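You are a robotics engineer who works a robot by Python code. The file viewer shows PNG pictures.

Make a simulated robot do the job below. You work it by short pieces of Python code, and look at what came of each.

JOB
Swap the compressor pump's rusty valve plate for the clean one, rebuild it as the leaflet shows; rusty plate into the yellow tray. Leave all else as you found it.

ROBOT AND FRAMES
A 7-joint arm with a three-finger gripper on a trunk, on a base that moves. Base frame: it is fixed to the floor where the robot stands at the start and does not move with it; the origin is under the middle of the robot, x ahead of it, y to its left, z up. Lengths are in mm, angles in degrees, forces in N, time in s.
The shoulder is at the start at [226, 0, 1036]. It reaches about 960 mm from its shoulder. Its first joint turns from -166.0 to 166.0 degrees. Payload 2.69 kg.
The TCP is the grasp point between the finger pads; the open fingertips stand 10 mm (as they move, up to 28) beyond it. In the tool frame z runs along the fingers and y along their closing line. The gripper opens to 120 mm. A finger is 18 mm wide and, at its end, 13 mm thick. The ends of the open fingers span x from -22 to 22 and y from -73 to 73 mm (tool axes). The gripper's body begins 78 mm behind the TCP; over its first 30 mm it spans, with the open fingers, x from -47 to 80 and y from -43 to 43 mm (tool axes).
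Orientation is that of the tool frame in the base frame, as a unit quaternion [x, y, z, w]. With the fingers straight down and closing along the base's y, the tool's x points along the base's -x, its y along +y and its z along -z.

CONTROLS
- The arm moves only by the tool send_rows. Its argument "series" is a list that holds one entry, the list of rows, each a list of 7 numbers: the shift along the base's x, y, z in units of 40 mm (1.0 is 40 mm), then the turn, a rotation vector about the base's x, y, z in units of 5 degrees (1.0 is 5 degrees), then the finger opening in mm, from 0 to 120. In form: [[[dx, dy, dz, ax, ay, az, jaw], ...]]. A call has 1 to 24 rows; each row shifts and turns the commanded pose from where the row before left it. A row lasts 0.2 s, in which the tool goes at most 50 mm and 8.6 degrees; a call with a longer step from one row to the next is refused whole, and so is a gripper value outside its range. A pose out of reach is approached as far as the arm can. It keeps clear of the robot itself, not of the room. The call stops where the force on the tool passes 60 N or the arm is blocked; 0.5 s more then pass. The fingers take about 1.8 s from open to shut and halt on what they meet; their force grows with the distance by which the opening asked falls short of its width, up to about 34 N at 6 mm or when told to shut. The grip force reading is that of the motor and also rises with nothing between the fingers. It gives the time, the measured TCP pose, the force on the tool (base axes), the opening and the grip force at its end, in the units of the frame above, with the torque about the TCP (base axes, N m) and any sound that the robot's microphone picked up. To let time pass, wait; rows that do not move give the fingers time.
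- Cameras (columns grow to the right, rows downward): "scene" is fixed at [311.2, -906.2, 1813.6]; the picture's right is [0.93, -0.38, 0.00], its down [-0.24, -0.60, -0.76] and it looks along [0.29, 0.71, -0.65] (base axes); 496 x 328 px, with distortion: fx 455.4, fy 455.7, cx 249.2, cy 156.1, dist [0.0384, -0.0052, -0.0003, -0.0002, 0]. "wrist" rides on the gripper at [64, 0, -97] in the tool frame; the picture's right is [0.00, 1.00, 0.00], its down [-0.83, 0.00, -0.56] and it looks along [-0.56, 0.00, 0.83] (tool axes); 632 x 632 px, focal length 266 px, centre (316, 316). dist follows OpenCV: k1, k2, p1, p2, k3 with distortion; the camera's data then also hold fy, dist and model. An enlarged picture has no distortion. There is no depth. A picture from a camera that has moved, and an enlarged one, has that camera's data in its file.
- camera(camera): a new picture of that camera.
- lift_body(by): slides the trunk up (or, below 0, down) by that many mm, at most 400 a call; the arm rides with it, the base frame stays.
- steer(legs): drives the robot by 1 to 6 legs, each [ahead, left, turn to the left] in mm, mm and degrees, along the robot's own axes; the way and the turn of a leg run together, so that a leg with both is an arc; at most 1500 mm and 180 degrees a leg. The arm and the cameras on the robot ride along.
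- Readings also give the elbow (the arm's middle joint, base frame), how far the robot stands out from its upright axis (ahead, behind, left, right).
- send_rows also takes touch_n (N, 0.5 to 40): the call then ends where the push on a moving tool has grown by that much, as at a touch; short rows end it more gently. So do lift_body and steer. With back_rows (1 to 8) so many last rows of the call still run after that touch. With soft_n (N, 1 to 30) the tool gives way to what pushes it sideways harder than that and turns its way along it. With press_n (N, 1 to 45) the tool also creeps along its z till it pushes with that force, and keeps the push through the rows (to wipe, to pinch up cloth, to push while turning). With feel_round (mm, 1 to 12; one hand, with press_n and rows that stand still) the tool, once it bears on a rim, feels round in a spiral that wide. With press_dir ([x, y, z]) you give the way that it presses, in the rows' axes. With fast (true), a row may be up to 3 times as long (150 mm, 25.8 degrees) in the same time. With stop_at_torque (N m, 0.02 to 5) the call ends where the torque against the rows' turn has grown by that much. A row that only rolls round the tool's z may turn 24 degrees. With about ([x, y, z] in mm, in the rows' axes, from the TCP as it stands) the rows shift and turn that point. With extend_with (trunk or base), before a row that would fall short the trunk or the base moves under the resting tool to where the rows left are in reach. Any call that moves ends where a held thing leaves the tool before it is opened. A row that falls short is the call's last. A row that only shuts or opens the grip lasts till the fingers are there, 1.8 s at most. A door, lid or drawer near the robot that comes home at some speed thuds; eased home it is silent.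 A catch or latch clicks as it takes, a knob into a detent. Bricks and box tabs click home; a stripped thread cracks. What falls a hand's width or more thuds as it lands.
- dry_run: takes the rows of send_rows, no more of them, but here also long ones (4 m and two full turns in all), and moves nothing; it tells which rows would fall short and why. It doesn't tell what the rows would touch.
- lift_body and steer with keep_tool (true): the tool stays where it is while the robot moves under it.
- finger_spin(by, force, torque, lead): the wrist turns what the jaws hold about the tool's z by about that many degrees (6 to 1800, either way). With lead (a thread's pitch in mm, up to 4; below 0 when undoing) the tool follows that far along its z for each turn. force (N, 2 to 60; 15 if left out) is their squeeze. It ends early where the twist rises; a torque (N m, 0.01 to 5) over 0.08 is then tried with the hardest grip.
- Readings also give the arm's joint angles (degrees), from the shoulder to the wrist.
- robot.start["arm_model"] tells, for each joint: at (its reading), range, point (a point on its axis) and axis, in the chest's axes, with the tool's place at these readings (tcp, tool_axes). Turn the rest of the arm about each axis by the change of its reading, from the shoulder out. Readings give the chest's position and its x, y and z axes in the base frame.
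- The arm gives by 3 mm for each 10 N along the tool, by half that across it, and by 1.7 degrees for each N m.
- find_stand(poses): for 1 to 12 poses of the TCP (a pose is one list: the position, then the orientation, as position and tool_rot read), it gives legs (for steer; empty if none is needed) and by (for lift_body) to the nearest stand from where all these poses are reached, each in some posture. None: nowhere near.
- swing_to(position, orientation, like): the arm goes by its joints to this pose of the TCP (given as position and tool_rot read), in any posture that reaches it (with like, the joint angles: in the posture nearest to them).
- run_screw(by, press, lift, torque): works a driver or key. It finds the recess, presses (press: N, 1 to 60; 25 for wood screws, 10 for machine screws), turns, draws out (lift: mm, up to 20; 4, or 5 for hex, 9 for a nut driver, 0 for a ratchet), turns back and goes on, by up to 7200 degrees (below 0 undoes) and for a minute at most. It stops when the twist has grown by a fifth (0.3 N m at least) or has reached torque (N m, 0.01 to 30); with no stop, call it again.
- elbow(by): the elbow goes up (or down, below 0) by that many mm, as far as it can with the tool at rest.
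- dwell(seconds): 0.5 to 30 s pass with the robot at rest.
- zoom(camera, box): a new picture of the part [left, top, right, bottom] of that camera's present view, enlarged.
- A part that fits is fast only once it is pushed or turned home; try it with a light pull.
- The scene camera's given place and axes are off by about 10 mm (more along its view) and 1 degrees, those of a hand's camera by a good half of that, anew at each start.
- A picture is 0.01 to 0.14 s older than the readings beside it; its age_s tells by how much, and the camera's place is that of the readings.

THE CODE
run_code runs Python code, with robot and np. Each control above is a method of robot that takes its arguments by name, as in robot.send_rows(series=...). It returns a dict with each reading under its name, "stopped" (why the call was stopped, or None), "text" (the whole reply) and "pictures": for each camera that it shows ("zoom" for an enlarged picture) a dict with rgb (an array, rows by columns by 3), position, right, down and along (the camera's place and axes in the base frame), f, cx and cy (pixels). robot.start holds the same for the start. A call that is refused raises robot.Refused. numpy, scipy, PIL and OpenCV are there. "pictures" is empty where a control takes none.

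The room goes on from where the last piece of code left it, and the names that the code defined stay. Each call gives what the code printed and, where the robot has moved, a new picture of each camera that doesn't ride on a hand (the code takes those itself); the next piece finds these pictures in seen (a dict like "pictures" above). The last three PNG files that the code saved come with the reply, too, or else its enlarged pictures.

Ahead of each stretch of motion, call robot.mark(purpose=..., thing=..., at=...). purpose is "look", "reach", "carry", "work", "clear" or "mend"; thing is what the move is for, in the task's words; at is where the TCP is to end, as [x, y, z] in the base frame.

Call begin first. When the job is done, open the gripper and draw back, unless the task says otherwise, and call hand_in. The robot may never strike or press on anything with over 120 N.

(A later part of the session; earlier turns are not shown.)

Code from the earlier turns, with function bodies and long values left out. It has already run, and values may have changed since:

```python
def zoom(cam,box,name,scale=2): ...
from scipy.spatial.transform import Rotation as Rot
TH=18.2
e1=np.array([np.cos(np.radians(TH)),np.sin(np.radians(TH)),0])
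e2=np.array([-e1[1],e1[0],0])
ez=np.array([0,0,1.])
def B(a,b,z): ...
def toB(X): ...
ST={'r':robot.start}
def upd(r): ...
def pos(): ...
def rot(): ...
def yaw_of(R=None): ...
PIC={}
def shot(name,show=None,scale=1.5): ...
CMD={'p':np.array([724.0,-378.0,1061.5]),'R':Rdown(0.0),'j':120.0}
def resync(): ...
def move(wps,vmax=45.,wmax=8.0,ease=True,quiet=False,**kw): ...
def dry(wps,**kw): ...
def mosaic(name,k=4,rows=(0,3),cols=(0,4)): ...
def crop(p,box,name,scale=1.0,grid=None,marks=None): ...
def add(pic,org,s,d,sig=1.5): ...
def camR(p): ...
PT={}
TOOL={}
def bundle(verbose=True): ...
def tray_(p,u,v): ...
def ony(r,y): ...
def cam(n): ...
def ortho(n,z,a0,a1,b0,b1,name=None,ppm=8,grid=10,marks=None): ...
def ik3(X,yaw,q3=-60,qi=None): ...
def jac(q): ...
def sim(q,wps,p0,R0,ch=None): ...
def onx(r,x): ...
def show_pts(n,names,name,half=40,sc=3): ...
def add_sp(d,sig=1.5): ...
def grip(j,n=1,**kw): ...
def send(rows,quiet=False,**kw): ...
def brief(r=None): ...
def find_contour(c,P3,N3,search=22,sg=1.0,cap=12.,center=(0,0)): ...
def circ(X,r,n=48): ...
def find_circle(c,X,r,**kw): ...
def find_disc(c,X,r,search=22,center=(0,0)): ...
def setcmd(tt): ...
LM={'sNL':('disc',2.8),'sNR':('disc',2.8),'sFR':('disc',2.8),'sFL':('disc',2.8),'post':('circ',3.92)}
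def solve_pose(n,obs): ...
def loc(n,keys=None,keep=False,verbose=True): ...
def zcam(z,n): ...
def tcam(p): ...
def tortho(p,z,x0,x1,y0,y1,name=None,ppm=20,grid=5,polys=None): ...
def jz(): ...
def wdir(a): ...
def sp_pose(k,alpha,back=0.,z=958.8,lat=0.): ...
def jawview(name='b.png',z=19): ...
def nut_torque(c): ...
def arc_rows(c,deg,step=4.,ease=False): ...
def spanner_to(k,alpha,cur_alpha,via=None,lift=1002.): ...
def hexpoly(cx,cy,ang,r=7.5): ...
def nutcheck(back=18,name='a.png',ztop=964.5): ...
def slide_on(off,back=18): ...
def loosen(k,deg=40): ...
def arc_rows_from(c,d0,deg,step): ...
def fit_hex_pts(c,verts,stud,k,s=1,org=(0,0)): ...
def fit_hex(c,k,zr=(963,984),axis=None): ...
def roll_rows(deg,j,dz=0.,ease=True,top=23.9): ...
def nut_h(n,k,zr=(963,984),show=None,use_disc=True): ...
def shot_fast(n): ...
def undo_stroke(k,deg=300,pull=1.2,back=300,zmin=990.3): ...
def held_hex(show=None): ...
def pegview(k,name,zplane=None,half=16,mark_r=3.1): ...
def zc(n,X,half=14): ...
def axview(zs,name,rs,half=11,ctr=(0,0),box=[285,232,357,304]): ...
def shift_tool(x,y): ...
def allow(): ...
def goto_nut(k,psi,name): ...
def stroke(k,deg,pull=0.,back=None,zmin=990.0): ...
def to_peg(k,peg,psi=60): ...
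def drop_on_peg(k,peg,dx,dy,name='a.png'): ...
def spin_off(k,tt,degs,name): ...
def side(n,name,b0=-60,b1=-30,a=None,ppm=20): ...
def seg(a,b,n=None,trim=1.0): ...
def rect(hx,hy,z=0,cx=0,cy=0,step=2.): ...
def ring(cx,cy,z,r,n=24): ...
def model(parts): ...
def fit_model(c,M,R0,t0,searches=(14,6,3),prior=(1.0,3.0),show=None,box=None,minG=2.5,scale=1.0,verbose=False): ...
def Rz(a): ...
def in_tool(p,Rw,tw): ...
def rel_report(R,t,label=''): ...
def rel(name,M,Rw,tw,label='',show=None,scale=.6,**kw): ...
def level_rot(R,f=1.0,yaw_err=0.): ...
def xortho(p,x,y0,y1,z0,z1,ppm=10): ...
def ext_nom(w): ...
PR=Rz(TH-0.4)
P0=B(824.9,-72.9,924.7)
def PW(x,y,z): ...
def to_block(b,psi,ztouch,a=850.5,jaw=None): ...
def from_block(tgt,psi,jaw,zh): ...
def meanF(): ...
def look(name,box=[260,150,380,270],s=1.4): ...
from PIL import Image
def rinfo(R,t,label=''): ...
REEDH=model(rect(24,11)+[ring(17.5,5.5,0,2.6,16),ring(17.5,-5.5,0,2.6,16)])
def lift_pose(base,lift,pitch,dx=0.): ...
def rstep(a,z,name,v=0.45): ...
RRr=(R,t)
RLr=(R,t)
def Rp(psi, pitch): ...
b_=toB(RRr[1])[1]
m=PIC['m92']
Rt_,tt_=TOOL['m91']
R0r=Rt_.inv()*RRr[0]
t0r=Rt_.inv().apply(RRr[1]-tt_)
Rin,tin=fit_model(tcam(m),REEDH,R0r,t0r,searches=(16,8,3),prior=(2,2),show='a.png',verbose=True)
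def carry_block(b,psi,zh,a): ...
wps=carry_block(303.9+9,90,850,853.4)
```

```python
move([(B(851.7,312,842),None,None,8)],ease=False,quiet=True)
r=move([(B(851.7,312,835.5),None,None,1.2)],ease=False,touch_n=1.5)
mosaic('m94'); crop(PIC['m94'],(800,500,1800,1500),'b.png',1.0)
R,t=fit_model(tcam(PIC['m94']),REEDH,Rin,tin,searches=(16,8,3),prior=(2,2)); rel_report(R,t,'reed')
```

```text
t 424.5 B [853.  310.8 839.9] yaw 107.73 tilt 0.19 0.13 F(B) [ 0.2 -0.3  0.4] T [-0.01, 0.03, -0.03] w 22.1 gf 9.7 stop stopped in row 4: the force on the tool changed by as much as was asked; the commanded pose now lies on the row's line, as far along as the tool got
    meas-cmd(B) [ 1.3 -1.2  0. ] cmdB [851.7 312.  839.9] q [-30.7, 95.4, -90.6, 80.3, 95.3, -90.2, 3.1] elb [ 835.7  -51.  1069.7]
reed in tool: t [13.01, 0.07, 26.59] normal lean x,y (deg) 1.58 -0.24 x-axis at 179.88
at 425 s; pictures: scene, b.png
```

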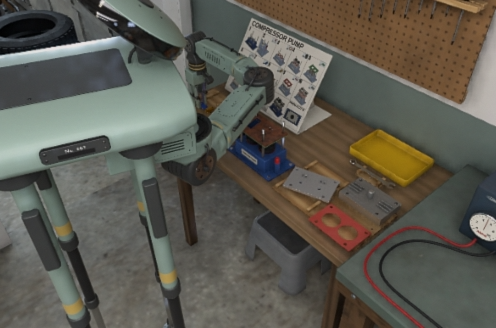

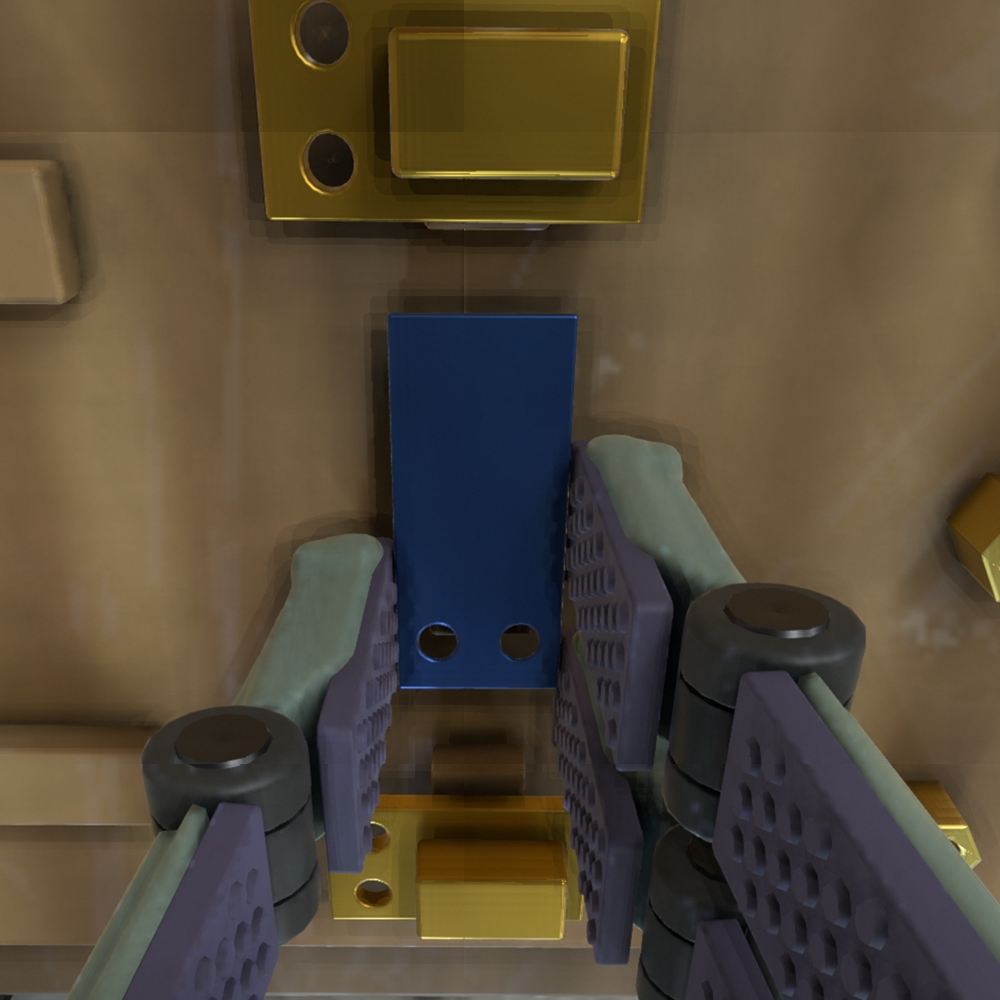

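```python
move([(B(851.7,312,838.6),None,None,1.5)],ease=False,quiet=True)
robot.mark(purpose='clear',thing='right reed',at=B(851.7,312,865).tolist())
grip(33,quiet=True)
REED_SPOT={'R':CMD['p'].copy()}
m=mosaic('m95'); R,t=fit_model(tcam(m),REEDH,Rot.from_euler('xyz',[0,180,0],degrees=True),[13,0,28],searches=(16,8,3),prior=(2,2),show='b.png'); rel_report(R,t,'reed let go')
robot.mark(purpose='reach',thing='left reed',at=B(829,-42.8,958).tolist())
c=toB(CMD['p']); b_=-42.7; Rg=Rp(0.6,-8)
move([(B(c[0],c[1],c[2]+25),None,None,15),(B(c[0]-5,c[1]-50,945),TH+72,34),(B(830,50,1014),TH+31),(B(829,b_+8,1012),Rp(3,-6)),(B(828.8,b_,985),Rg,None,22),(B(828.8,b_,963),Rg,34,10)])
mosaic('m96'); tt=loc('m96'); crop(PIC['m96'],(800,500,1800,1500),'a.png',1.0)
R,t=fit_model(cam('m96'),REEDH,*RLr,searches=(14,6,3),prior=(2,2),verbose=True); rinfo(R,t,'L')
```

```text
reed let go in tool: t [13.06, 0.07, 28.12] normal lean x,y (deg) -1.34 -1.23 x-axis at 179.64
t 430.5 B [830.  -42.4 963.8] yaw 18.82 tilt 8.13 0.25 F(B) [ 0.6 -0.4  0.3] T [-0.02, 0.02, 0.0] w 33.7 gf 0.1 stop None
    meas-cmd(B) [1.2 0.3 0.8] cmdB [828.8 -42.7 963. ] q [31.8, 108.8, -69.0, 130.7, 109.7, -91.8, 83.9] elb [ 733.3 -398.  1164.2]
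m96 true [829.5, -43.39, 964.92] yaw 18.91 true-cmd [0.7, -0.69, 1.92] true-meas [-0.5 -1.   1.1] {'sNR': [-0.4, 0.0], 'sFR': [0.3, 0.0], 'post': [0.2, -0.2], 'phNL': [0.0, 0.2], 'phFR': [-0.2, -0.4], 'portL': [-0.0, 0.2]}
edges 102 of 102 inl 81 med 0.28
L c [820.27, -43.31, 930.06] psi 0.81 pitch(up at rear) 12.13 roll 0.12
at 431 s; pictures: scene, b.png, a.png
```

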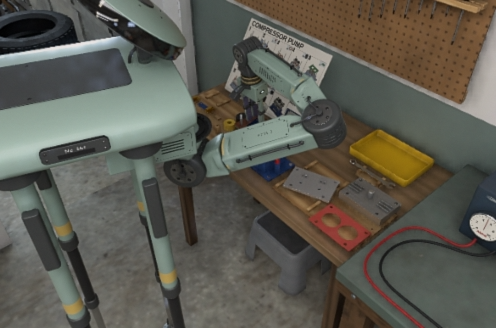

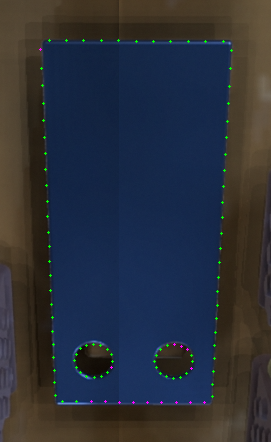

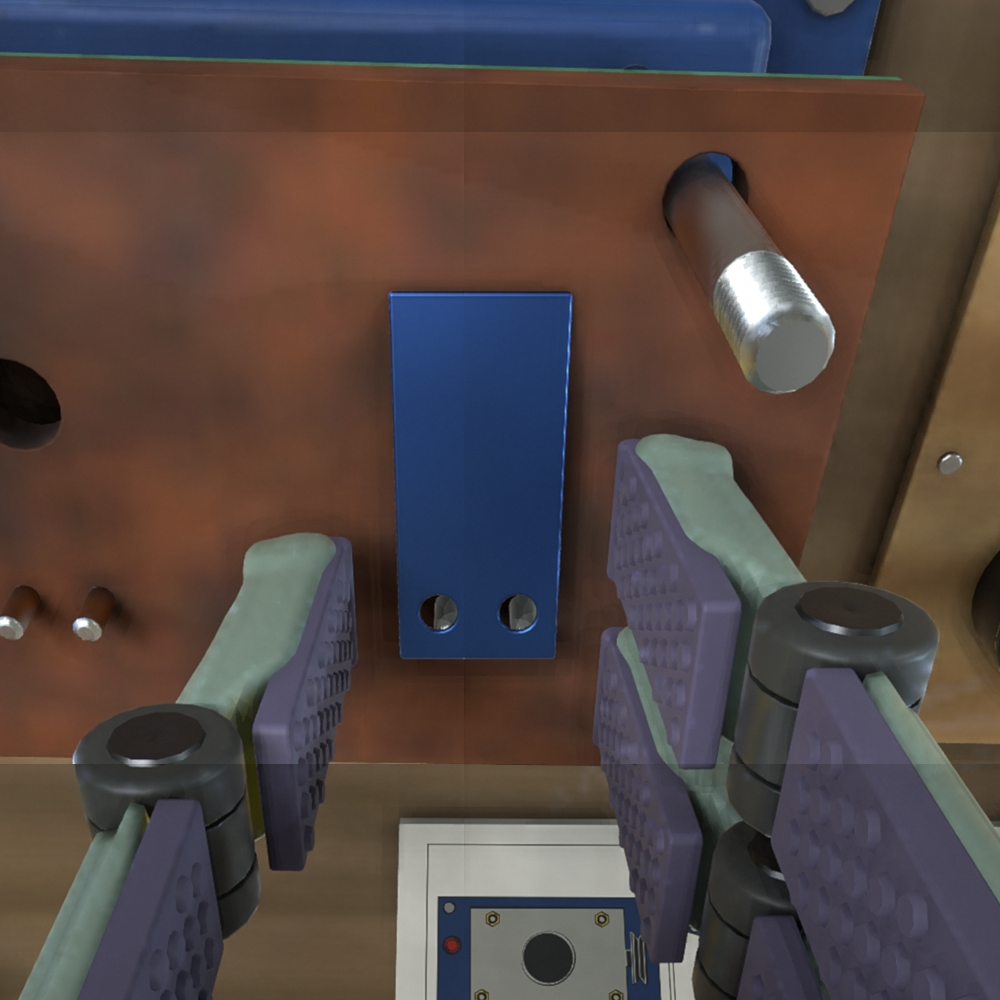

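```python
move([(B(828.5,b_,957.2),None,26,2.2)],ease=False)
mosaic('m97'); tt=loc('m97')
if tt[2]>958.7:
    move([(B(828.5,b_,957.2-(tt[2]-958.1)),None,None)],ease=False,quiet=True)
grip(19.5)
if ST['r']['grip_force']>3 and ST['r']['grip_width']>18.5:
    robot.mark(purpose='carry',thing='left reed (to a block of the left board)',at=B(851,211.5,838.6).tolist())
    move([(B(828.5,b_,972),None,None,7)],ease=False)
m=mosaic('m98'); crop(m,(800,500,1800,1500),'a.png',1.0)
R,t=fit_model(tcam(m),REEDH,Rin,tin,searches=(16,8,3),prior=(2,2)); rel_report(R,t,'reed')
```

```text
t 431.4 B [828.9 -42.3 959. ] yaw 18.82 tilt 8.02 0.26 F(B) [-0.2 -0.3 -0.1] T [0.01, 0.01, 0.01] w 26.1 gf 0.1 stop None
    meas-cmd(B) [0.4 0.4 1.8] cmdB [828.5 -42.7 957.2] q [31.6, 108.5, -69.7, 131.2, 109.1, -91.3, 84.4] elb [ 735.4 -395.8 1161.1]
m97 true [828.58, -42.51, 959.48] yaw 18.85 true-cmd [0.08, 0.19, 2.28] true-meas [-0.3 -0.2  0.5] {'sNR': [-0.1, -0.1], 'post': [0.1, 0.0], 'phNL': [-0.1, 0.5], 'phFR': [0.0, -0.5], 'portL': [-0.1, 0.2]}
t 432.7 B [829.4 -42.5 958.7] yaw 18.83 tilt 8.04 0.38 F(B) [-0.3  0.7  0.3] T [-0.03, 0.03, 0.01] w 21.6 gf 10.2 stop None
    ['mean force: [-0.18, 0.03, -0.06]']
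    meas-cmd(B) [0.9 0.2 2.9] cmdB [828.5 -42.7 955.8] q [31.6, 108.4, -69.8, 131.3, 109.0, -91.2, 84.4] elb [ 735.3 -399.6 1159.9]
t 433.7 B [829.3 -42.3 975.3] yaw 18.70 tilt 7.90 0.16 F(B) [-0.7 -0.1 -0.4] T [0.01, -0.02, -0.02] w 21.6 gf 9.2 stop None
    meas-cmd(B) [0.8 0.4 3.3] cmdB [828.5 -42.7 972. ] q [31.8, 109.1, -67.6, 129.9, 110.9, -92.8, 83.7] elb [ 733.3 -400.3 1166.7]
reed in tool: t [12.84, 0.24, 26.81] normal lean x,y (deg) 2.16 -0.83 x-axis at -179.88
at 434 s; pictures: scene, a.png
```

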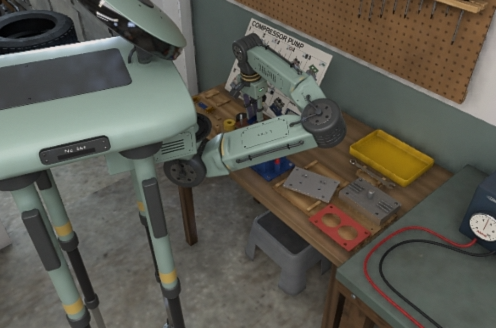

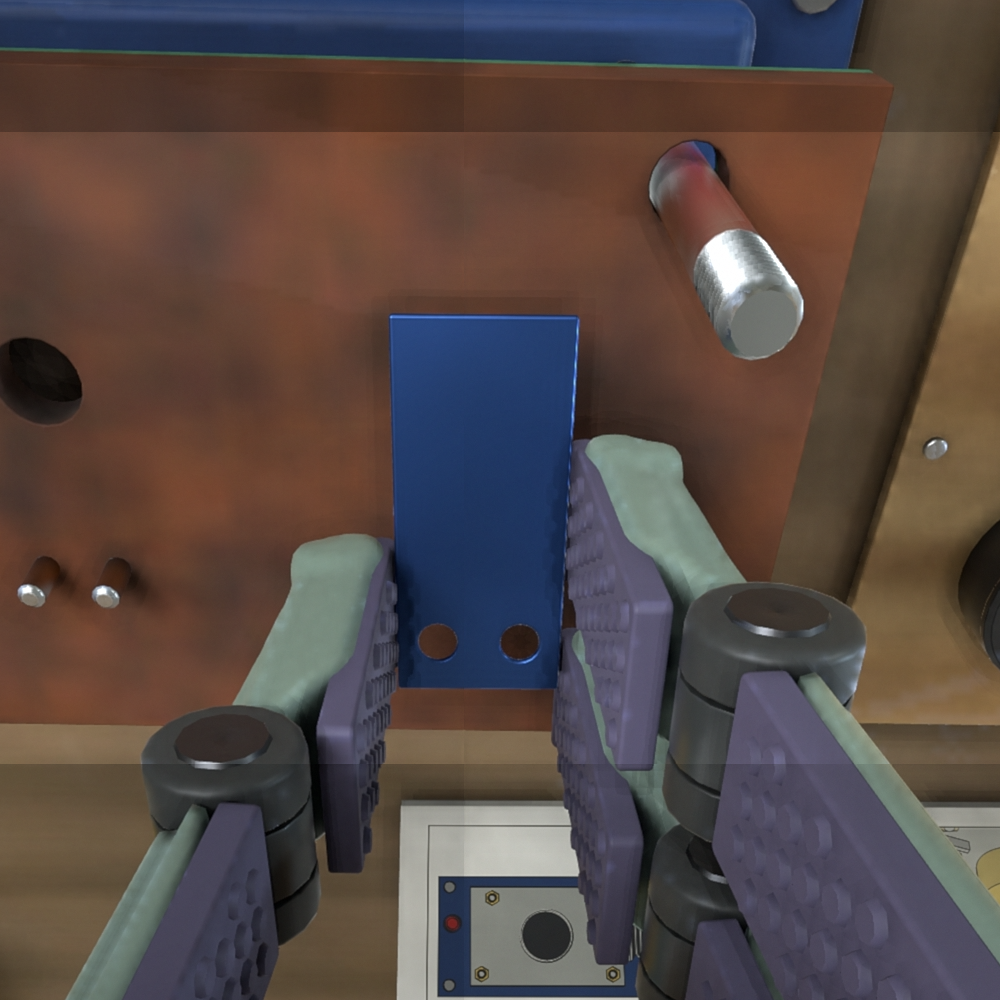

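```python
wps=carry_block(211.7,90,848,850.8)
move(wps)
mosaic('m99'); ortho('m99',810.5,800,900,130,280,'a.png',7,marks=[toB(PT['blk0'])[:2].tolist()])
```

```text
t 437.4 B [852.8 212.4 850.1] yaw 107.98 tilt -0.03 -0.16 F(B) [-0.2  0.4  0.1] T [-0.03, 0.0, -0.03] w 21.6 gf 9.1 stop None
    meas-cmd(B) [2.  0.7 2.1] cmdB [850.8 211.7 848. ] q [-14.8, 95.0, -87.0, 98.6, 95.4, -92.4, 5.7] elb [ 851.  -149.7 1067.2]
at 437 s; pictures: scene, a.png
```

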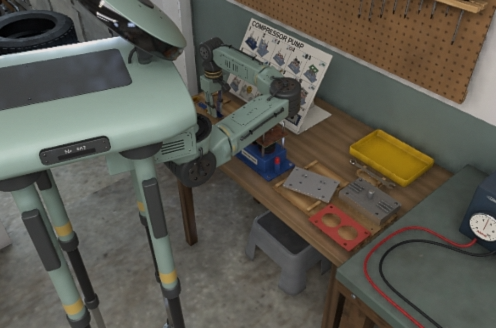

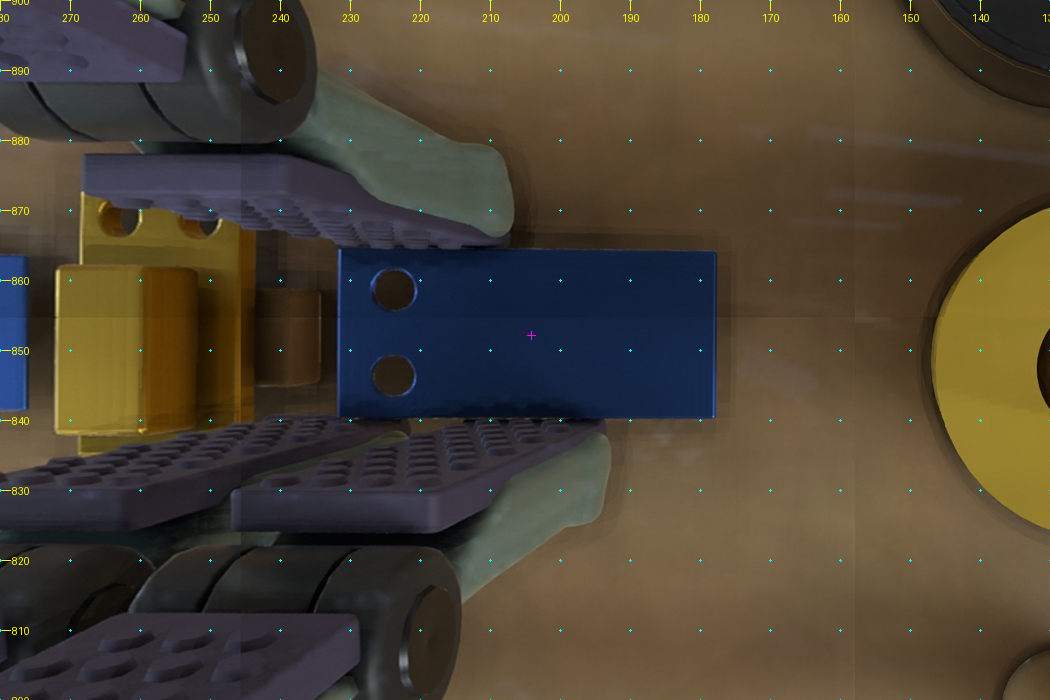

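```python
move([(B(850.2,211.7,840.5),None,None,8)],ease=False,quiet=True)
r=move([(B(850.2,211.7,834),None,None,1.2)],ease=False,touch_n=1.5)
c=toB(CMD['p'])
if r['stopped'] and r['wrist_force'][2]<1: move([(B(c[0],c[1],c[2]-1.2),None,None,1.5)],ease=False,quiet=True)
robot.mark(purpose='clear',thing='left reed',at=B(850.2,211.7,865).tolist())
grip(33)
REED_SPOT['L']=CMD['p'].copy()
m=mosaic('m100'); R,t=fit_model(tcam(m),REEDH,Rot.from_euler('xyz',[0,180,0],degrees=True),[13,0,28],searches=(16,8,3),prior=(2,2)); rel_report(R,t,'reed let go')
for k,p in PIC.items():
    if 'tcp' in p: 
        b=toB(p['tcp'])
        if b[1]<-200: print(k,b,round(yaw_of(p['R'])-TH))
    else: print(k,'(no tcp)')
Image.fromarray(m['rgb']).resize((632,474)).save('a.png')
```

```text
t 439.7 B [852.  211.8 839.5] yaw 107.82 tilt -0.03 -0.16 F(B) [-0.6 -0.2  0.6] T [-0.01, -0.02, 0.0] w 21.6 gf 10.2 stop stopped in row 6: the force on the tool changed by as much as was asked; the commanded pose now lies on the row's line, as far along as the tool got
    meas-cmd(B) [1.8 0.1 0. ] cmdB [850.2 211.7 839.5] q [-14.6, 94.0, -87.8, 99.2, 94.3, -91.8, 6.0] elb [ 852.5 -145.4 1060.5]
t 440.7 B [851.  212.  837.8] yaw 107.82 tilt 0.04 -0.25 F(B) [0.  0.4 0.6] T [0.0, 0.0, 0.02] w 32.5 gf 0.0 stop None
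    ['mean force: [0.16, -0.07, 0.92]']
    meas-cmd(B) [ 0.8  0.3 -0.5] cmdB [850.2 211.7 838.3] q [-14.6, 93.9, -87.9, 99.3, 94.1, -91.7, 6.1] elb [ 853.3 -147.9 1062.1]
reed let go in tool: t [13.03, 0.16, 25.53] normal lean x,y (deg) -1.09 -0.82 x-axis at 179.70
p1 [ 569.1 -585.  1061.3] -18
p2 [ 799.9 -288.8 1045.9] 0
m2 [ 799.9 -288.8 1045.9] 0
s_pump (no tcp)
s_left (no tcp)
s_plate (no tcp)
s_span (no tcp)
s_right (no tcp)
m13 [1021.8 -384.3  907.4] 90
m14 [1023.5 -384.3  840.4] 90
m15 [1023.4 -384.4  840.4] 90
m16 [1024.2 -383.5  862.4] 90
m17 [ 894.5 -227.1  978.9] -76
m18 [1022.1 -382.9  847.1] 89
m19 [1022.2 -384.6  841.3] 89
m38 [ 917.9 -457.4  856.6] 89
s_open (no tcp)
m39 [ 917.8 -458.   844.1] 89
m40 [ 918.8 -457.3  842.6] 89
m51 [ 783.9 -456.9  842.8] 89
s_open2 (no tcp)
m52 [ 781.6 -459.4  835.1] 89
m53 [ 781.3 -460.1  835.1] 89
at 441 s; pictures: scene, a.png
```

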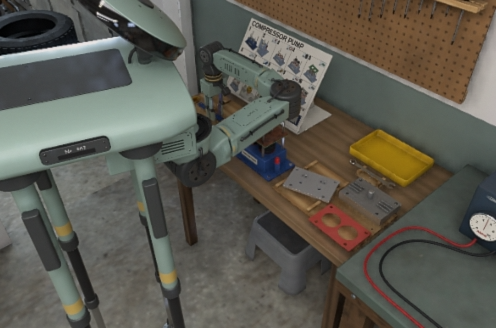

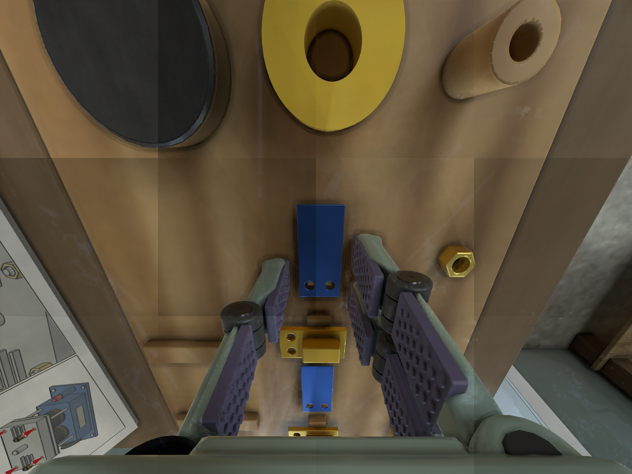

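```python
ims=[]
for n in ('m13','m89','s_right' if False else 'm17'):
    ortho(n,825,1040,1260,-520,-230,'t.png',2.4,grid=20); ims.append(Image.open('t.png').copy())
z=robot.zoom(camera='scene',box=[340,115,445,200])['pictures']['zoom']; PIC['s_tray']=z
ortho('s_tray',825,1040,1260,-520,-230,'t.png',2.4,grid=20); ims.append(Image.open('t.png').copy())
W,H=ims[0].size; I=Image.new('RGB',(2*W,2*H))
for i,im in enumerate(ims): I.paste(im,((i%2)*W,(i//2)*H))
I.save('t.png')
```

```text
at 441 s; pictures: t.png
```

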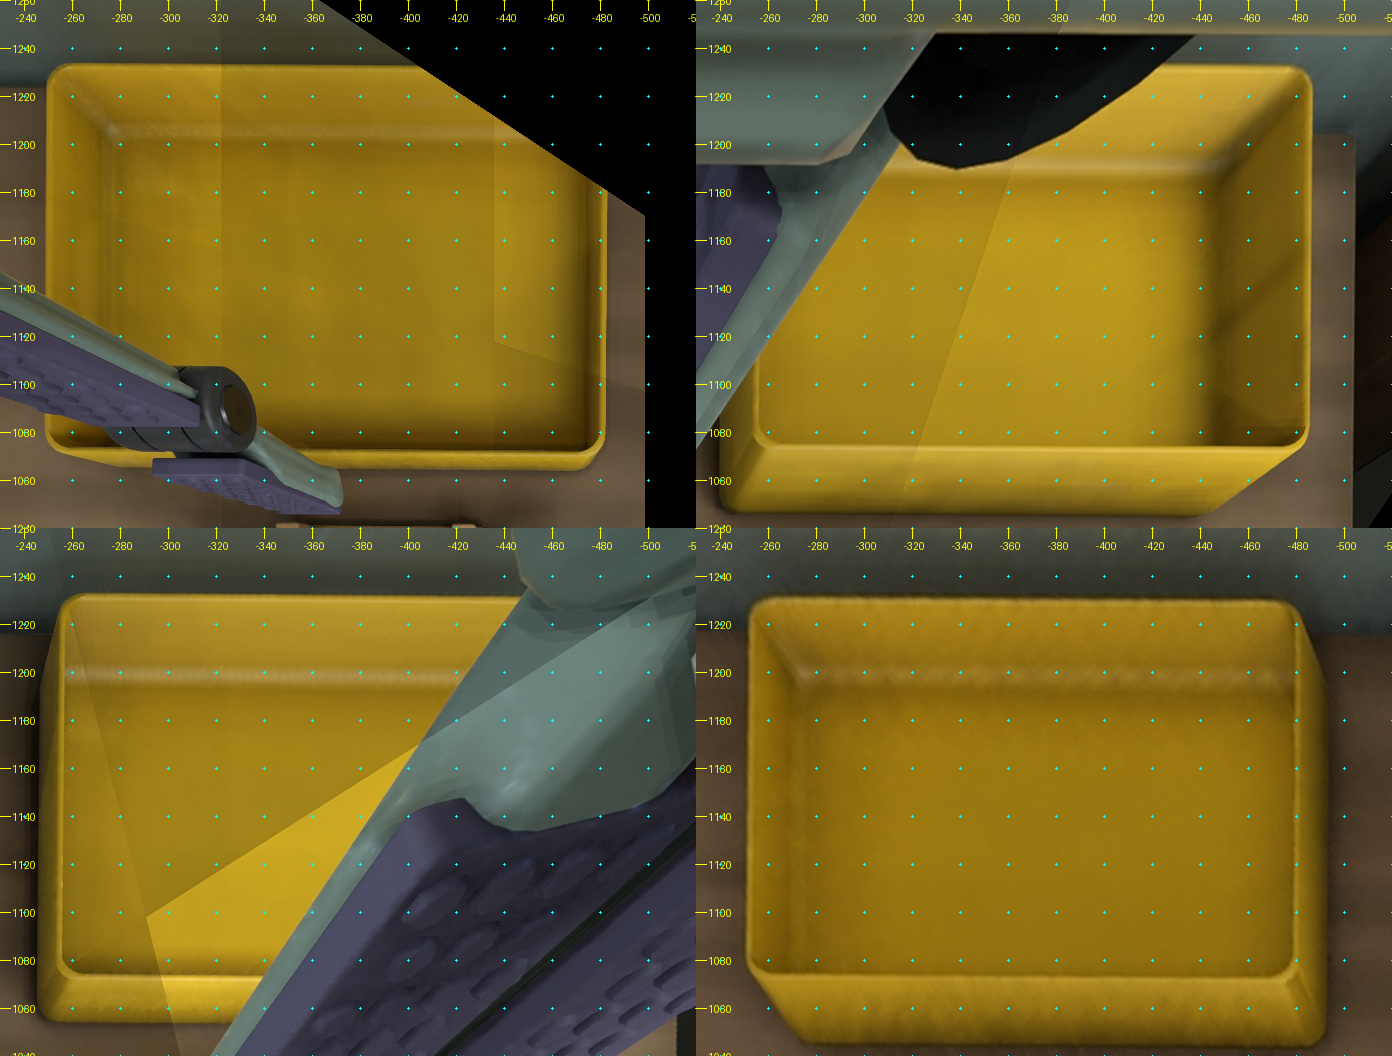

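```python
print([(w,round(float(ext_nom(w))+2.4,2)) for w in (94,96,98,102,106,110,114)], toB(P0))
robot.mark(purpose='reach',thing='rusty valve plate',at=B(824.6,-72.9,939.2).tolist())
c=toB(CMD['p'])
move([(B(c[0],c[1],c[2]+25),None,None,15),(B(c[0]-8,170,945),TH+90,60),(B(828,55,1014),TH+89.6,90),(B(824.6,-65,1008),None,110),(B(824.6,-72.9,985),None,110,24),(B(824.6,-72.9,952),None,110,16)])
m=mosaic('m101'); tt=loc('m101')
PLATE=model(rect(49,76))
R,t=fit_model(cam('m101'),PLATE,PR,P0,searches=(14,6,3),prior=(1,2),show='a.png',scale=.6,verbose=True); rinfo(R,t,'rusty plate')
```

```text
[(94, 22.19), (96, 21.62), (98, 21.02), (102, 19.74), (106, 18.36), (110, 16.86), (114, 15.23)] [824.9 -72.9 924.7]
t 444.0 B [825.8 -72.1 951.4] yaw 107.66 tilt -0.09 -0.07 F(B) [ 0.3 -0.1  0.3] T [0.03, 0.01, 0.01] w 110.0 gf 0.0 stop None
    meas-cmd(B) [ 1.2  0.8 -0.6] cmdB [824.6 -72.9 952. ] q [33.3, 101.0, -68.9, 128.2, 112.0, -99.3, -8.9] elb [ 737.  -416.6 1114.8]
m101 true [825.71, -72.19, 950.94] yaw 107.76 true-cmd [1.11, 0.71, -1.06] true-meas [-0.1 -0.1 -0.5] {'sNL': [0.4, -0.2], 'sFR': [-0.2, 0.2], 'post': [-0.2, -0.2]}
edges 234 of 250 inl 216 med 0.23
rusty plate c [823.94, -72.56, 924.38] psi -0.44 pitch(up at rear) 0.11 roll 0.18
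at 444 s; pictures: scene, a.png
```

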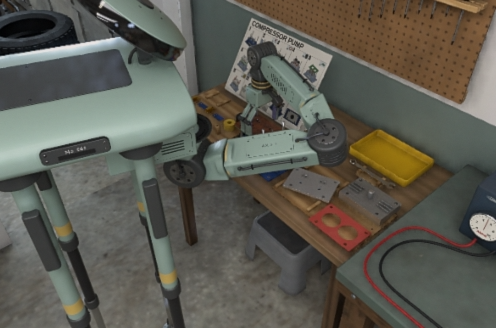

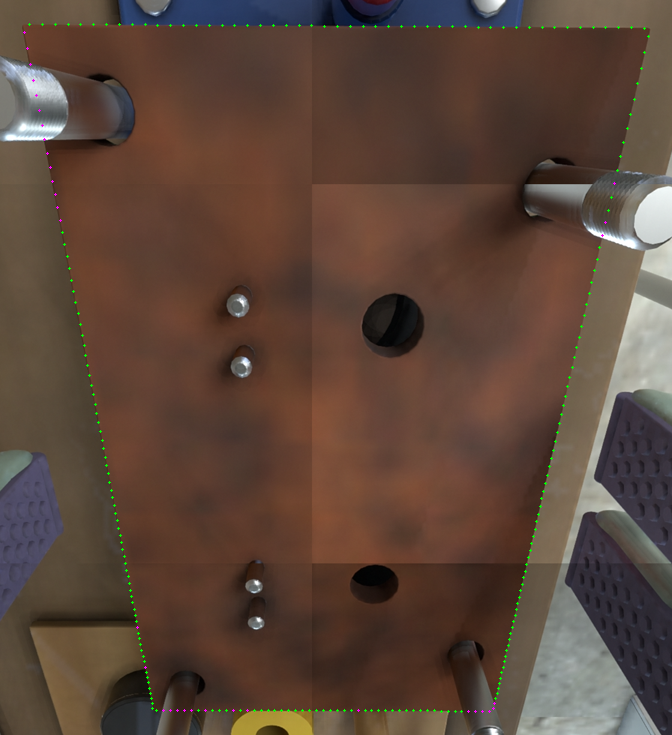

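```python
move([(B(823.1,-73.1,940.2),None,104,5)],ease=False)
m=mosaic('m102'); tt=loc('m102')
if abs(tt[2]-939.3)>0.7: move([(CMD['p']-ez*(tt[2]-939.3),None,None)],ease=False,quiet=True)
grip(88)
robot.mark(purpose='carry',thing='rusty valve plate (off the studs)',at=B(824.5,-72.9,1005).tolist())
c=toB(CMD['p'])
move([(B(c[0]+0.4,c[1],c[2]+9),None,None,3)],ease=False); print(toB(meanF()))
m=mosaic('m103'); tt=loc('m103')
R,t=fit_model(tcam(m),PLATE,*in_tool(PIC['m102'],PR,B(823.95,-72.6,924.7)),searches=(14,6,3),prior=(1,2),show='a.png',scale=.5,verbose=True); rel_report(R,t,'plate'); PLin=(R,t)
zoom('scene',[235,105,305,175],'b.png',1)
```

```text
t 445.0 B [823.6 -72.5 939.2] yaw 107.66 tilt -0.09 -0.07 F(B) [-0.5 -0.8 -0.1] T [-0.01, -0.01, 0.02] w 104.3 gf 0.1 stop None
    meas-cmd(B) [ 0.5  0.6 -1. ] cmdB [823.1 -73.1 940.2] q [33.5, 100.1, -70.1, 129.4, 110.6, -98.6, -8.5] elb [ 735.8 -415.8 1107.8]
m102 true [823.68, -72.57, 939.2] yaw 107.63 true-cmd [0.58, 0.53, -1.0] true-meas [ 0.1 -0.1  0. ] {'sNL': [-0.2, 0.1], 'post': [0.1, -0.3]}
t 445.7 B [823.7 -72.3 939. ] yaw 107.66 tilt 0.00 0.00 F(B) [ 0.8  0.2 -0.6] T [0.01, -0.05, 0.0] w 98.0 gf 31.8 stop None
    ['mean force: [-0.13, -0.32, -0.02]']
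    meas-cmd(B) [ 0.6  0.8 -1.2] cmdB [823.1 -73.1 940.2] q [33.5, 100.1, -70.1, 129.4, 110.6, -98.5, -8.5] elb [ 735.8 -415.8 1107.8]
t 447.1 B [824.1 -72.3 949.1] yaw 107.66 tilt -0.07 0.09 F(B) [-0.6 -0.2 -8.7] T [0.0, 0.03, -0.04] w 98.0 gf 32.0 stop None
    meas-cmd(B) [ 0.6  0.8 -0.1] cmdB [823.5 -73.1 949.2] q [33.4, 101.1, -69.0, 128.6, 112.0, -98.9, -8.7] elb [ 735.8 -417.5 1115.5]
[-0.6 -0.2 -8.7]
m103 true [824.62, -72.5, 948.99] yaw 107.76 true-cmd [1.12, 0.6, -0.21] true-meas [ 0.5 -0.2 -0.1] {'sNL': [0.1, -0.0], 'sFR': [-0.2, 0.2], 'post': [0.0, -0.6]}
edges 234 of 250 inl 216 med 0.19
plate in tool: t [-0.4, 0.17, 14.54] normal lean x,y (deg) 0.15 0.02 x-axis at -90.03
at 447 s; pictures: scene, a.png, b.png
```

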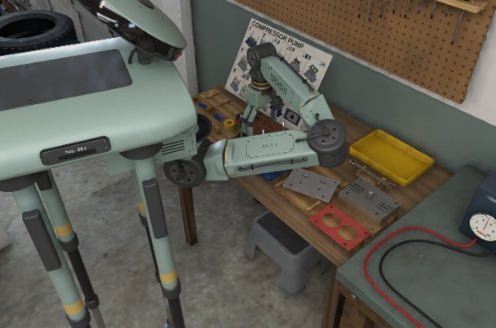

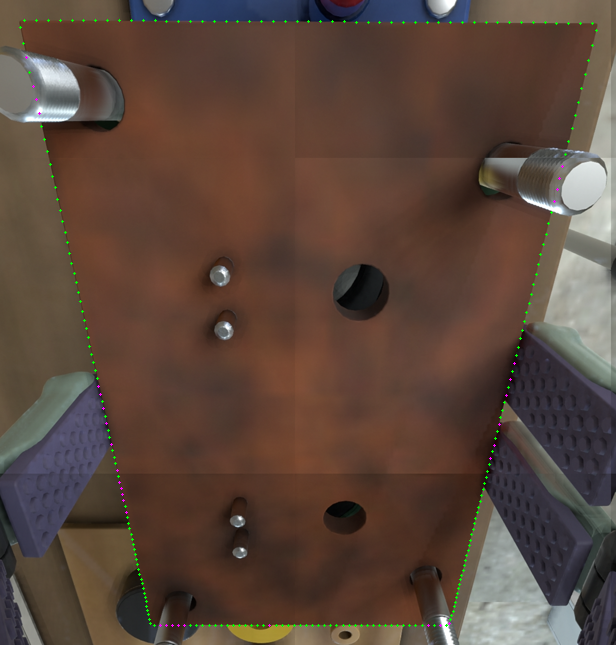

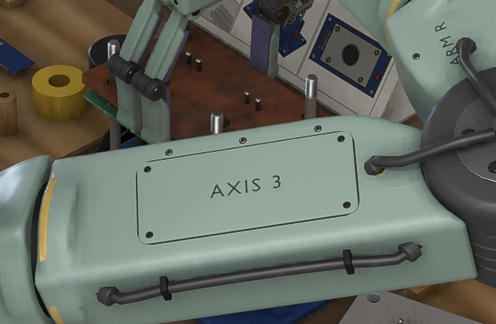

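```python
c=toB(CMD['p'])
wp1=[(B(c[0]+0.2,c[1],1000),None,None,9)]
wp2=[(B(c[0]+4,c[1]-8,1012),None,None,14),(B(875,-200,1005),None,None,36),(B(1085,-348,935),None,None,42),(B(1150,-368,888),None,None,32),(B(1150.5,-368,862),None,None,16)]
dry(wp1+wp2)
r=move(wp1,ease=False,soft_n=None) if False else move(wp1,ease=False)
print(toB(meanF()))
if not r['stopped'] and abs(r['wrist_force'][2]+8.7)<3:
    robot.mark(purpose='carry',thing='rusty valve plate (into the yellow tray)',at=B(1151.5,-367.5,823).tolist())
    move(wp2)
    m=mosaic('m104'); ortho('m104',826,1040,1260,-520,-230,'t.png',3.5,grid=20)
    R,t=fit_model(tcam(m),PLATE,*PLin,prior=(1,2)); rel_report(R,t,'plate')
    zoom('scene',[225,95,305,175],'b.png',1.5)
```

```text
22 every row is in reach
t 448.6 B [823.3 -72.4 999.6] yaw 107.66 tilt -0.09 -0.07 F(B) [ 0.3 -0.1 -8.6] T [0.03, 0.01, 0.02] w 98.0 gf 31.9 stop None
    meas-cmd(B) [-0.4  0.7 -0.4] cmdB [ 823.7  -73.1 1000. ] q [32.9, 104.8, -63.1, 124.4, 118.0, -102.6, -9.5] elb [ 732.4 -407.3 1139.4]
[ 0.3 -0.1 -8.6]
t 453.2 B [1152.3 -367.6  860.6] yaw 107.66 tilt -0.09 -0.07 F(B) [-1.1  0.5 -8.7] T [-0.02, -0.03, 0.02] w 98.0 gf 32.5 stop None
    meas-cmd(B) [ 1.8  0.4 -1.4] cmdB [1150.5 -368.   862. ] q [21.4, 94.5, -88.1, 44.5, 91.8, -94.6, -84.5] elb [ 792.1 -364.7 1067.6]
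plate in tool: t [-0.43, 0.28, 14.59] normal lean x,y (deg) 0.24 -0.01 x-axis at -90.04
at 453 s; pictures: scene, t.png, b.png
```

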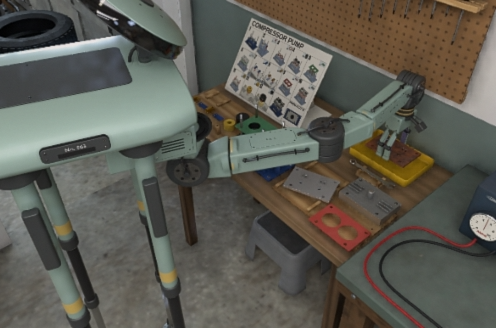

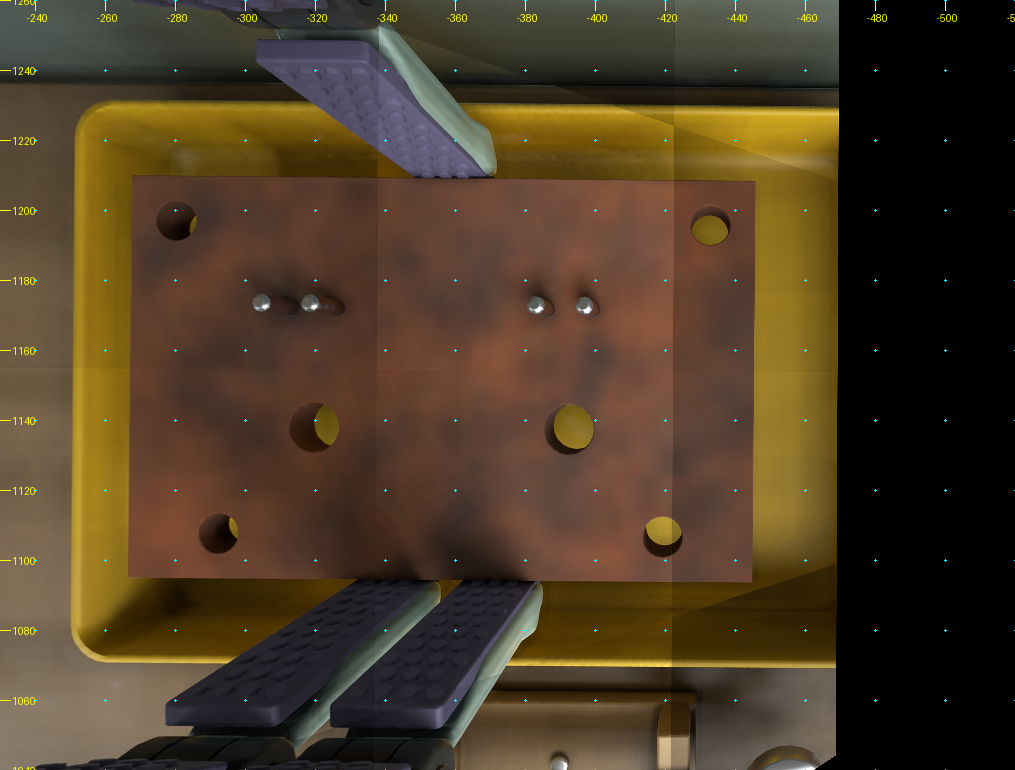

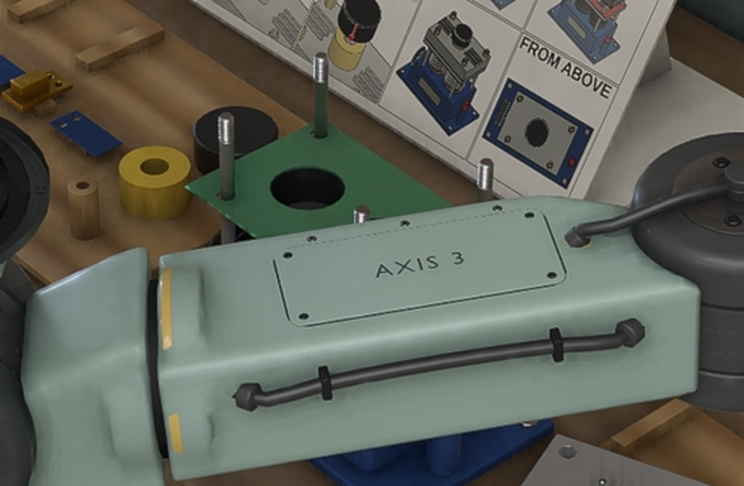

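```python
move([(B(1148.8,-368,831),None,None,10)],quiet=True)
r=move([(B(1148.8,-368,816),None,None,2.2)],ease=False,touch_n=6)
```

```text
t 456.3 B [1149.4 -366.5  824.6] yaw 107.66 tilt -0.25 -0.04 F(B) [-0.4  0.9 -8. ] T [-0.04, -0.01, -0.01] w 98.0 gf 32.2 stop stopped in row 6: the force on the tool changed by as much as was asked; the commanded pose now lies on the row's line, as far along as the tool got
    meas-cmd(B) [0.6 1.5 0. ] cmdB [1148.8 -368.   824.6] q [22.4, 91.2, -88.2, 46.5, 89.6, -92.3, -83.6] elb [ 789.  -368.6 1044.2]
at 456 s; pictures: scene
```

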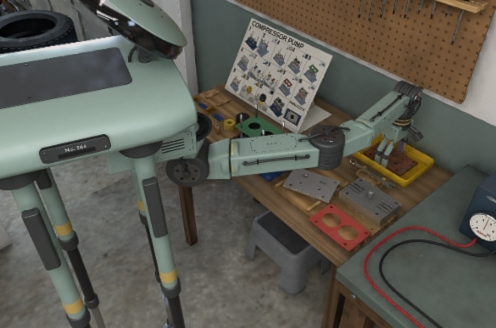

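```python
move([(B(1148.8,-368,821.8),None,None,1.5)],ease=False,quiet=True); print(ST['r']['wrist_force'],toB(pos()))
if ST['r']['wrist_force'][2]<-4:
    move([(B(1148.8,-368,820.3),None,None,1.5)],ease=False,quiet=True); print(ST['r']['wrist_force'],toB(pos()))
robot.mark(purpose='clear',thing='rusty valve plate',at=B(1148.8,-368,870).tolist())
grip(106)
print({k:toB(PT[k]).tolist() for k in PT if k.startswith(('pc','ph','port','pin'))})
H=np.array([PT['ph'+k] for k in('NL','NR','FR','FL')]); cc=H.mean(0)
v=(PT['phFL']-PT['phFR'])+(PT['phNL']-PT['phNR']); psiP=np.degrees(np.arctan2(-(v@e1),v@e2)); print(toB(cc),psiP)
CPR=Rot.from_euler('z',TH+psiP,degrees=True)
R,t=fit_model(cam('m2'),PLATE,CPR,cc,searches=(14,6,3),prior=(1,2),verbose=True); rinfo(R,t,'clean (m2)')
ortho('m2',813,740,960,-420,-160,'t.png',4.5,grid=20)
```

```text
[-1.9, 0.6, -2.3] [1148.9 -366.9  824.4]
t 459.9 B [1148.6 -367.4  829.4] yaw 107.66 tilt 0.00 0.00 F(B) [-0.4  0.3 -0.8] T [0.01, 0.01, 0.01] w 105.6 gf 0.1 stop None
    ['mean force: [0.07, 0.08, -1.05]']
    meas-cmd(B) [-0.2  0.6  7.6] cmdB [1148.8 -368.   821.8] q [22.4, 91.3, -87.7, 46.4, 89.3, -92.6, -83.7] elb [ 786.3 -367.8 1049.4]
{'pcFL': [863.9731764198948, -200.6809822447941, 821.9050084101924], 'pcFR': [918.504147681549, -341.9008079789991, 821.917509536133], 'pcNL': [772.7207567885624, -235.71953577334057, 821.9147540987907], 'pcNR': [827.4417132417423, -377.0802680587103, 821.8572291729832], 'phFL': [857.6542118852377, -214.7003562951175, 821.9162489076009], 'phFR': [904.3780376085828, -335.73545442043246, 821.9784036351917], 'phNL': [790.7450969226755, -252.30019838464358, 821.9010465336046], 'phNR': [829.639108896363, -352.86787131754727, 821.8651086356048], 'portL': [823.2901776836152, -264.42149392394305, 821.9239553850325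], 'portR': [845.6099031731169, -322.1085016965132, 821.9067180856788]}
[ 845.6 -288.9  821.9] 21.124400868781795
edges 250 of 250 inl 237 med 0.17
clean (m2) c [844.93, -289.28, 822.19] psi 21.19 pitch(up at rear) 2.30 roll 0.42
at 460 s; pictures: scene, t.png
```

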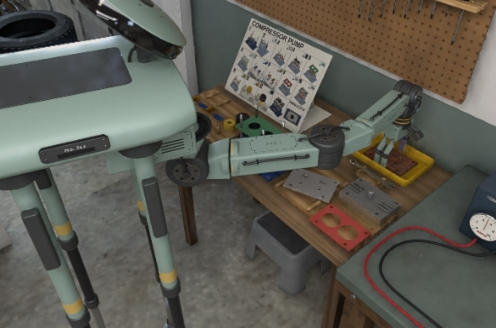

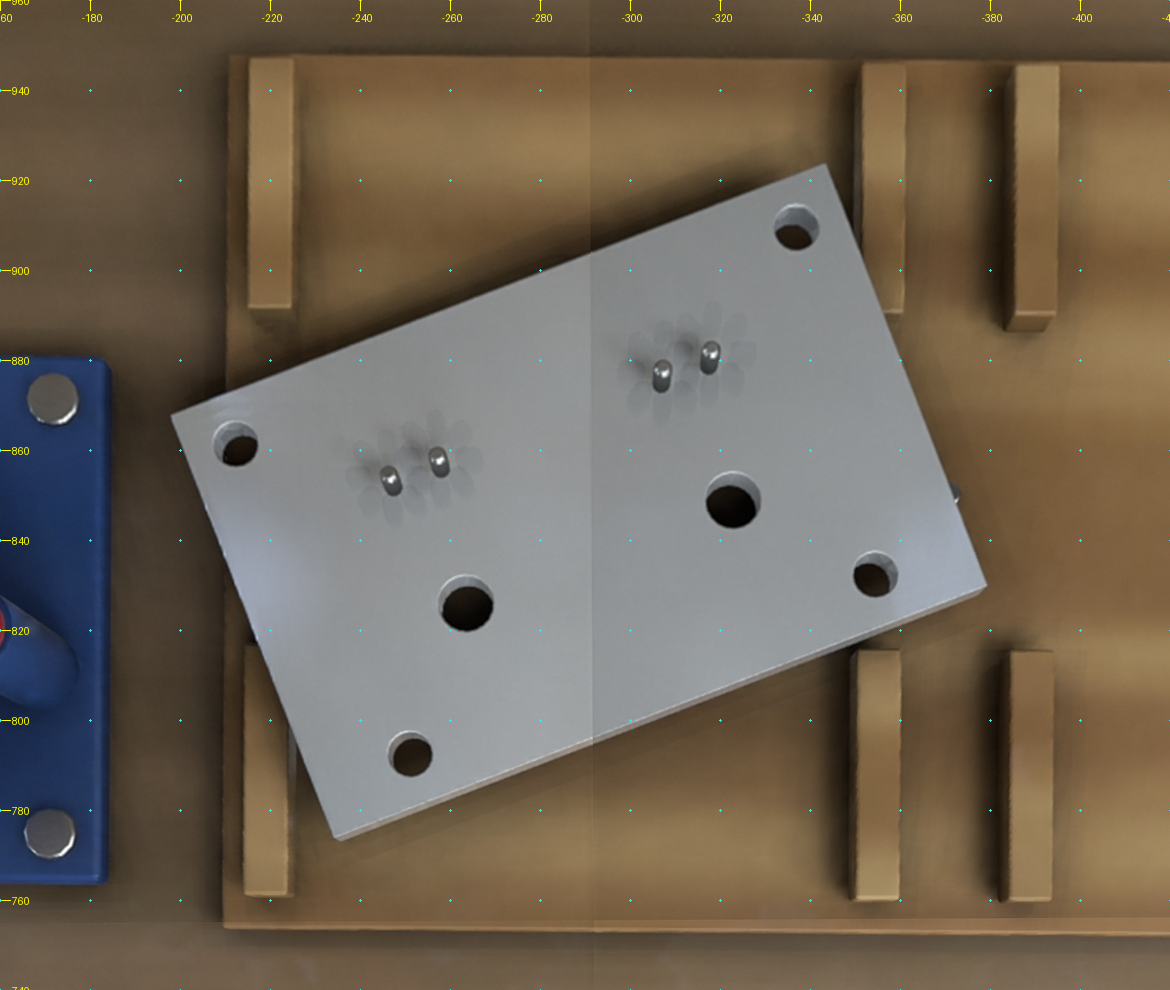

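```python
CP0=cc.copy()
robot.mark(purpose='reach',thing='clean valve plate',at=(CP0+14.5*ez).tolist())
c=toB(CMD['p']); g=toB(CP0); yP=TH+90+psiP
move([(B(c[0],c[1],868),None,None,18),(B(1090,-352,905),TH+94,110),(B(g[0]+30,g[1]-6,900),yP-1),(B(g[0],g[1],878),yP,None,24),(B(g[0],g[1],850),yP,None,14)])
m=mosaic('m105'); tt=loc('m105')
R,t=fit_model(cam('m105'),PLATE,CPR,CP0,searches=(14,6,3),prior=(1,2),show='a.png',scale=.6,verbose=True); rinfo(R,t,'clean plate')
zoom('scene',[340,115,445,200],'b.png',1.5)
```

```text
t 463.8 B [ 847.3 -289.1  848.8] yaw 129.07 tilt 0.15 0.33 F(B) [-0.4 -0.1 -0.2] T [-0.02, -0.02, 0.03] w 110.0 gf 0.0 stop None
    meas-cmd(B) [ 1.7 -0.2 -1.2] cmdB [ 845.6 -288.9  850. ] q [65.4, 89.2, -82.0, 128.0, 94.4, -96.5, -66.3] elb [ 566.3 -514.5 1038.7]
m105 true [845.89, -288.56, 848.27] yaw 129.09 true-cmd [0.28, 0.34, -1.73] true-meas [-1.4  0.5 -0.5] {'phNL': [0.1, 0.1], 'phNR': [-0.1, 0.2], 'phFR': [0.3, 0.4], 'portR': [-0.3, -0.9]}
edges 250 of 250 inl 247 med 0.10
clean plate c [845.6, -288.77, 821.49] psi 21.11 pitch(up at rear) 0.38 roll 0.26
at 464 s; pictures: scene, a.png, b.png
```

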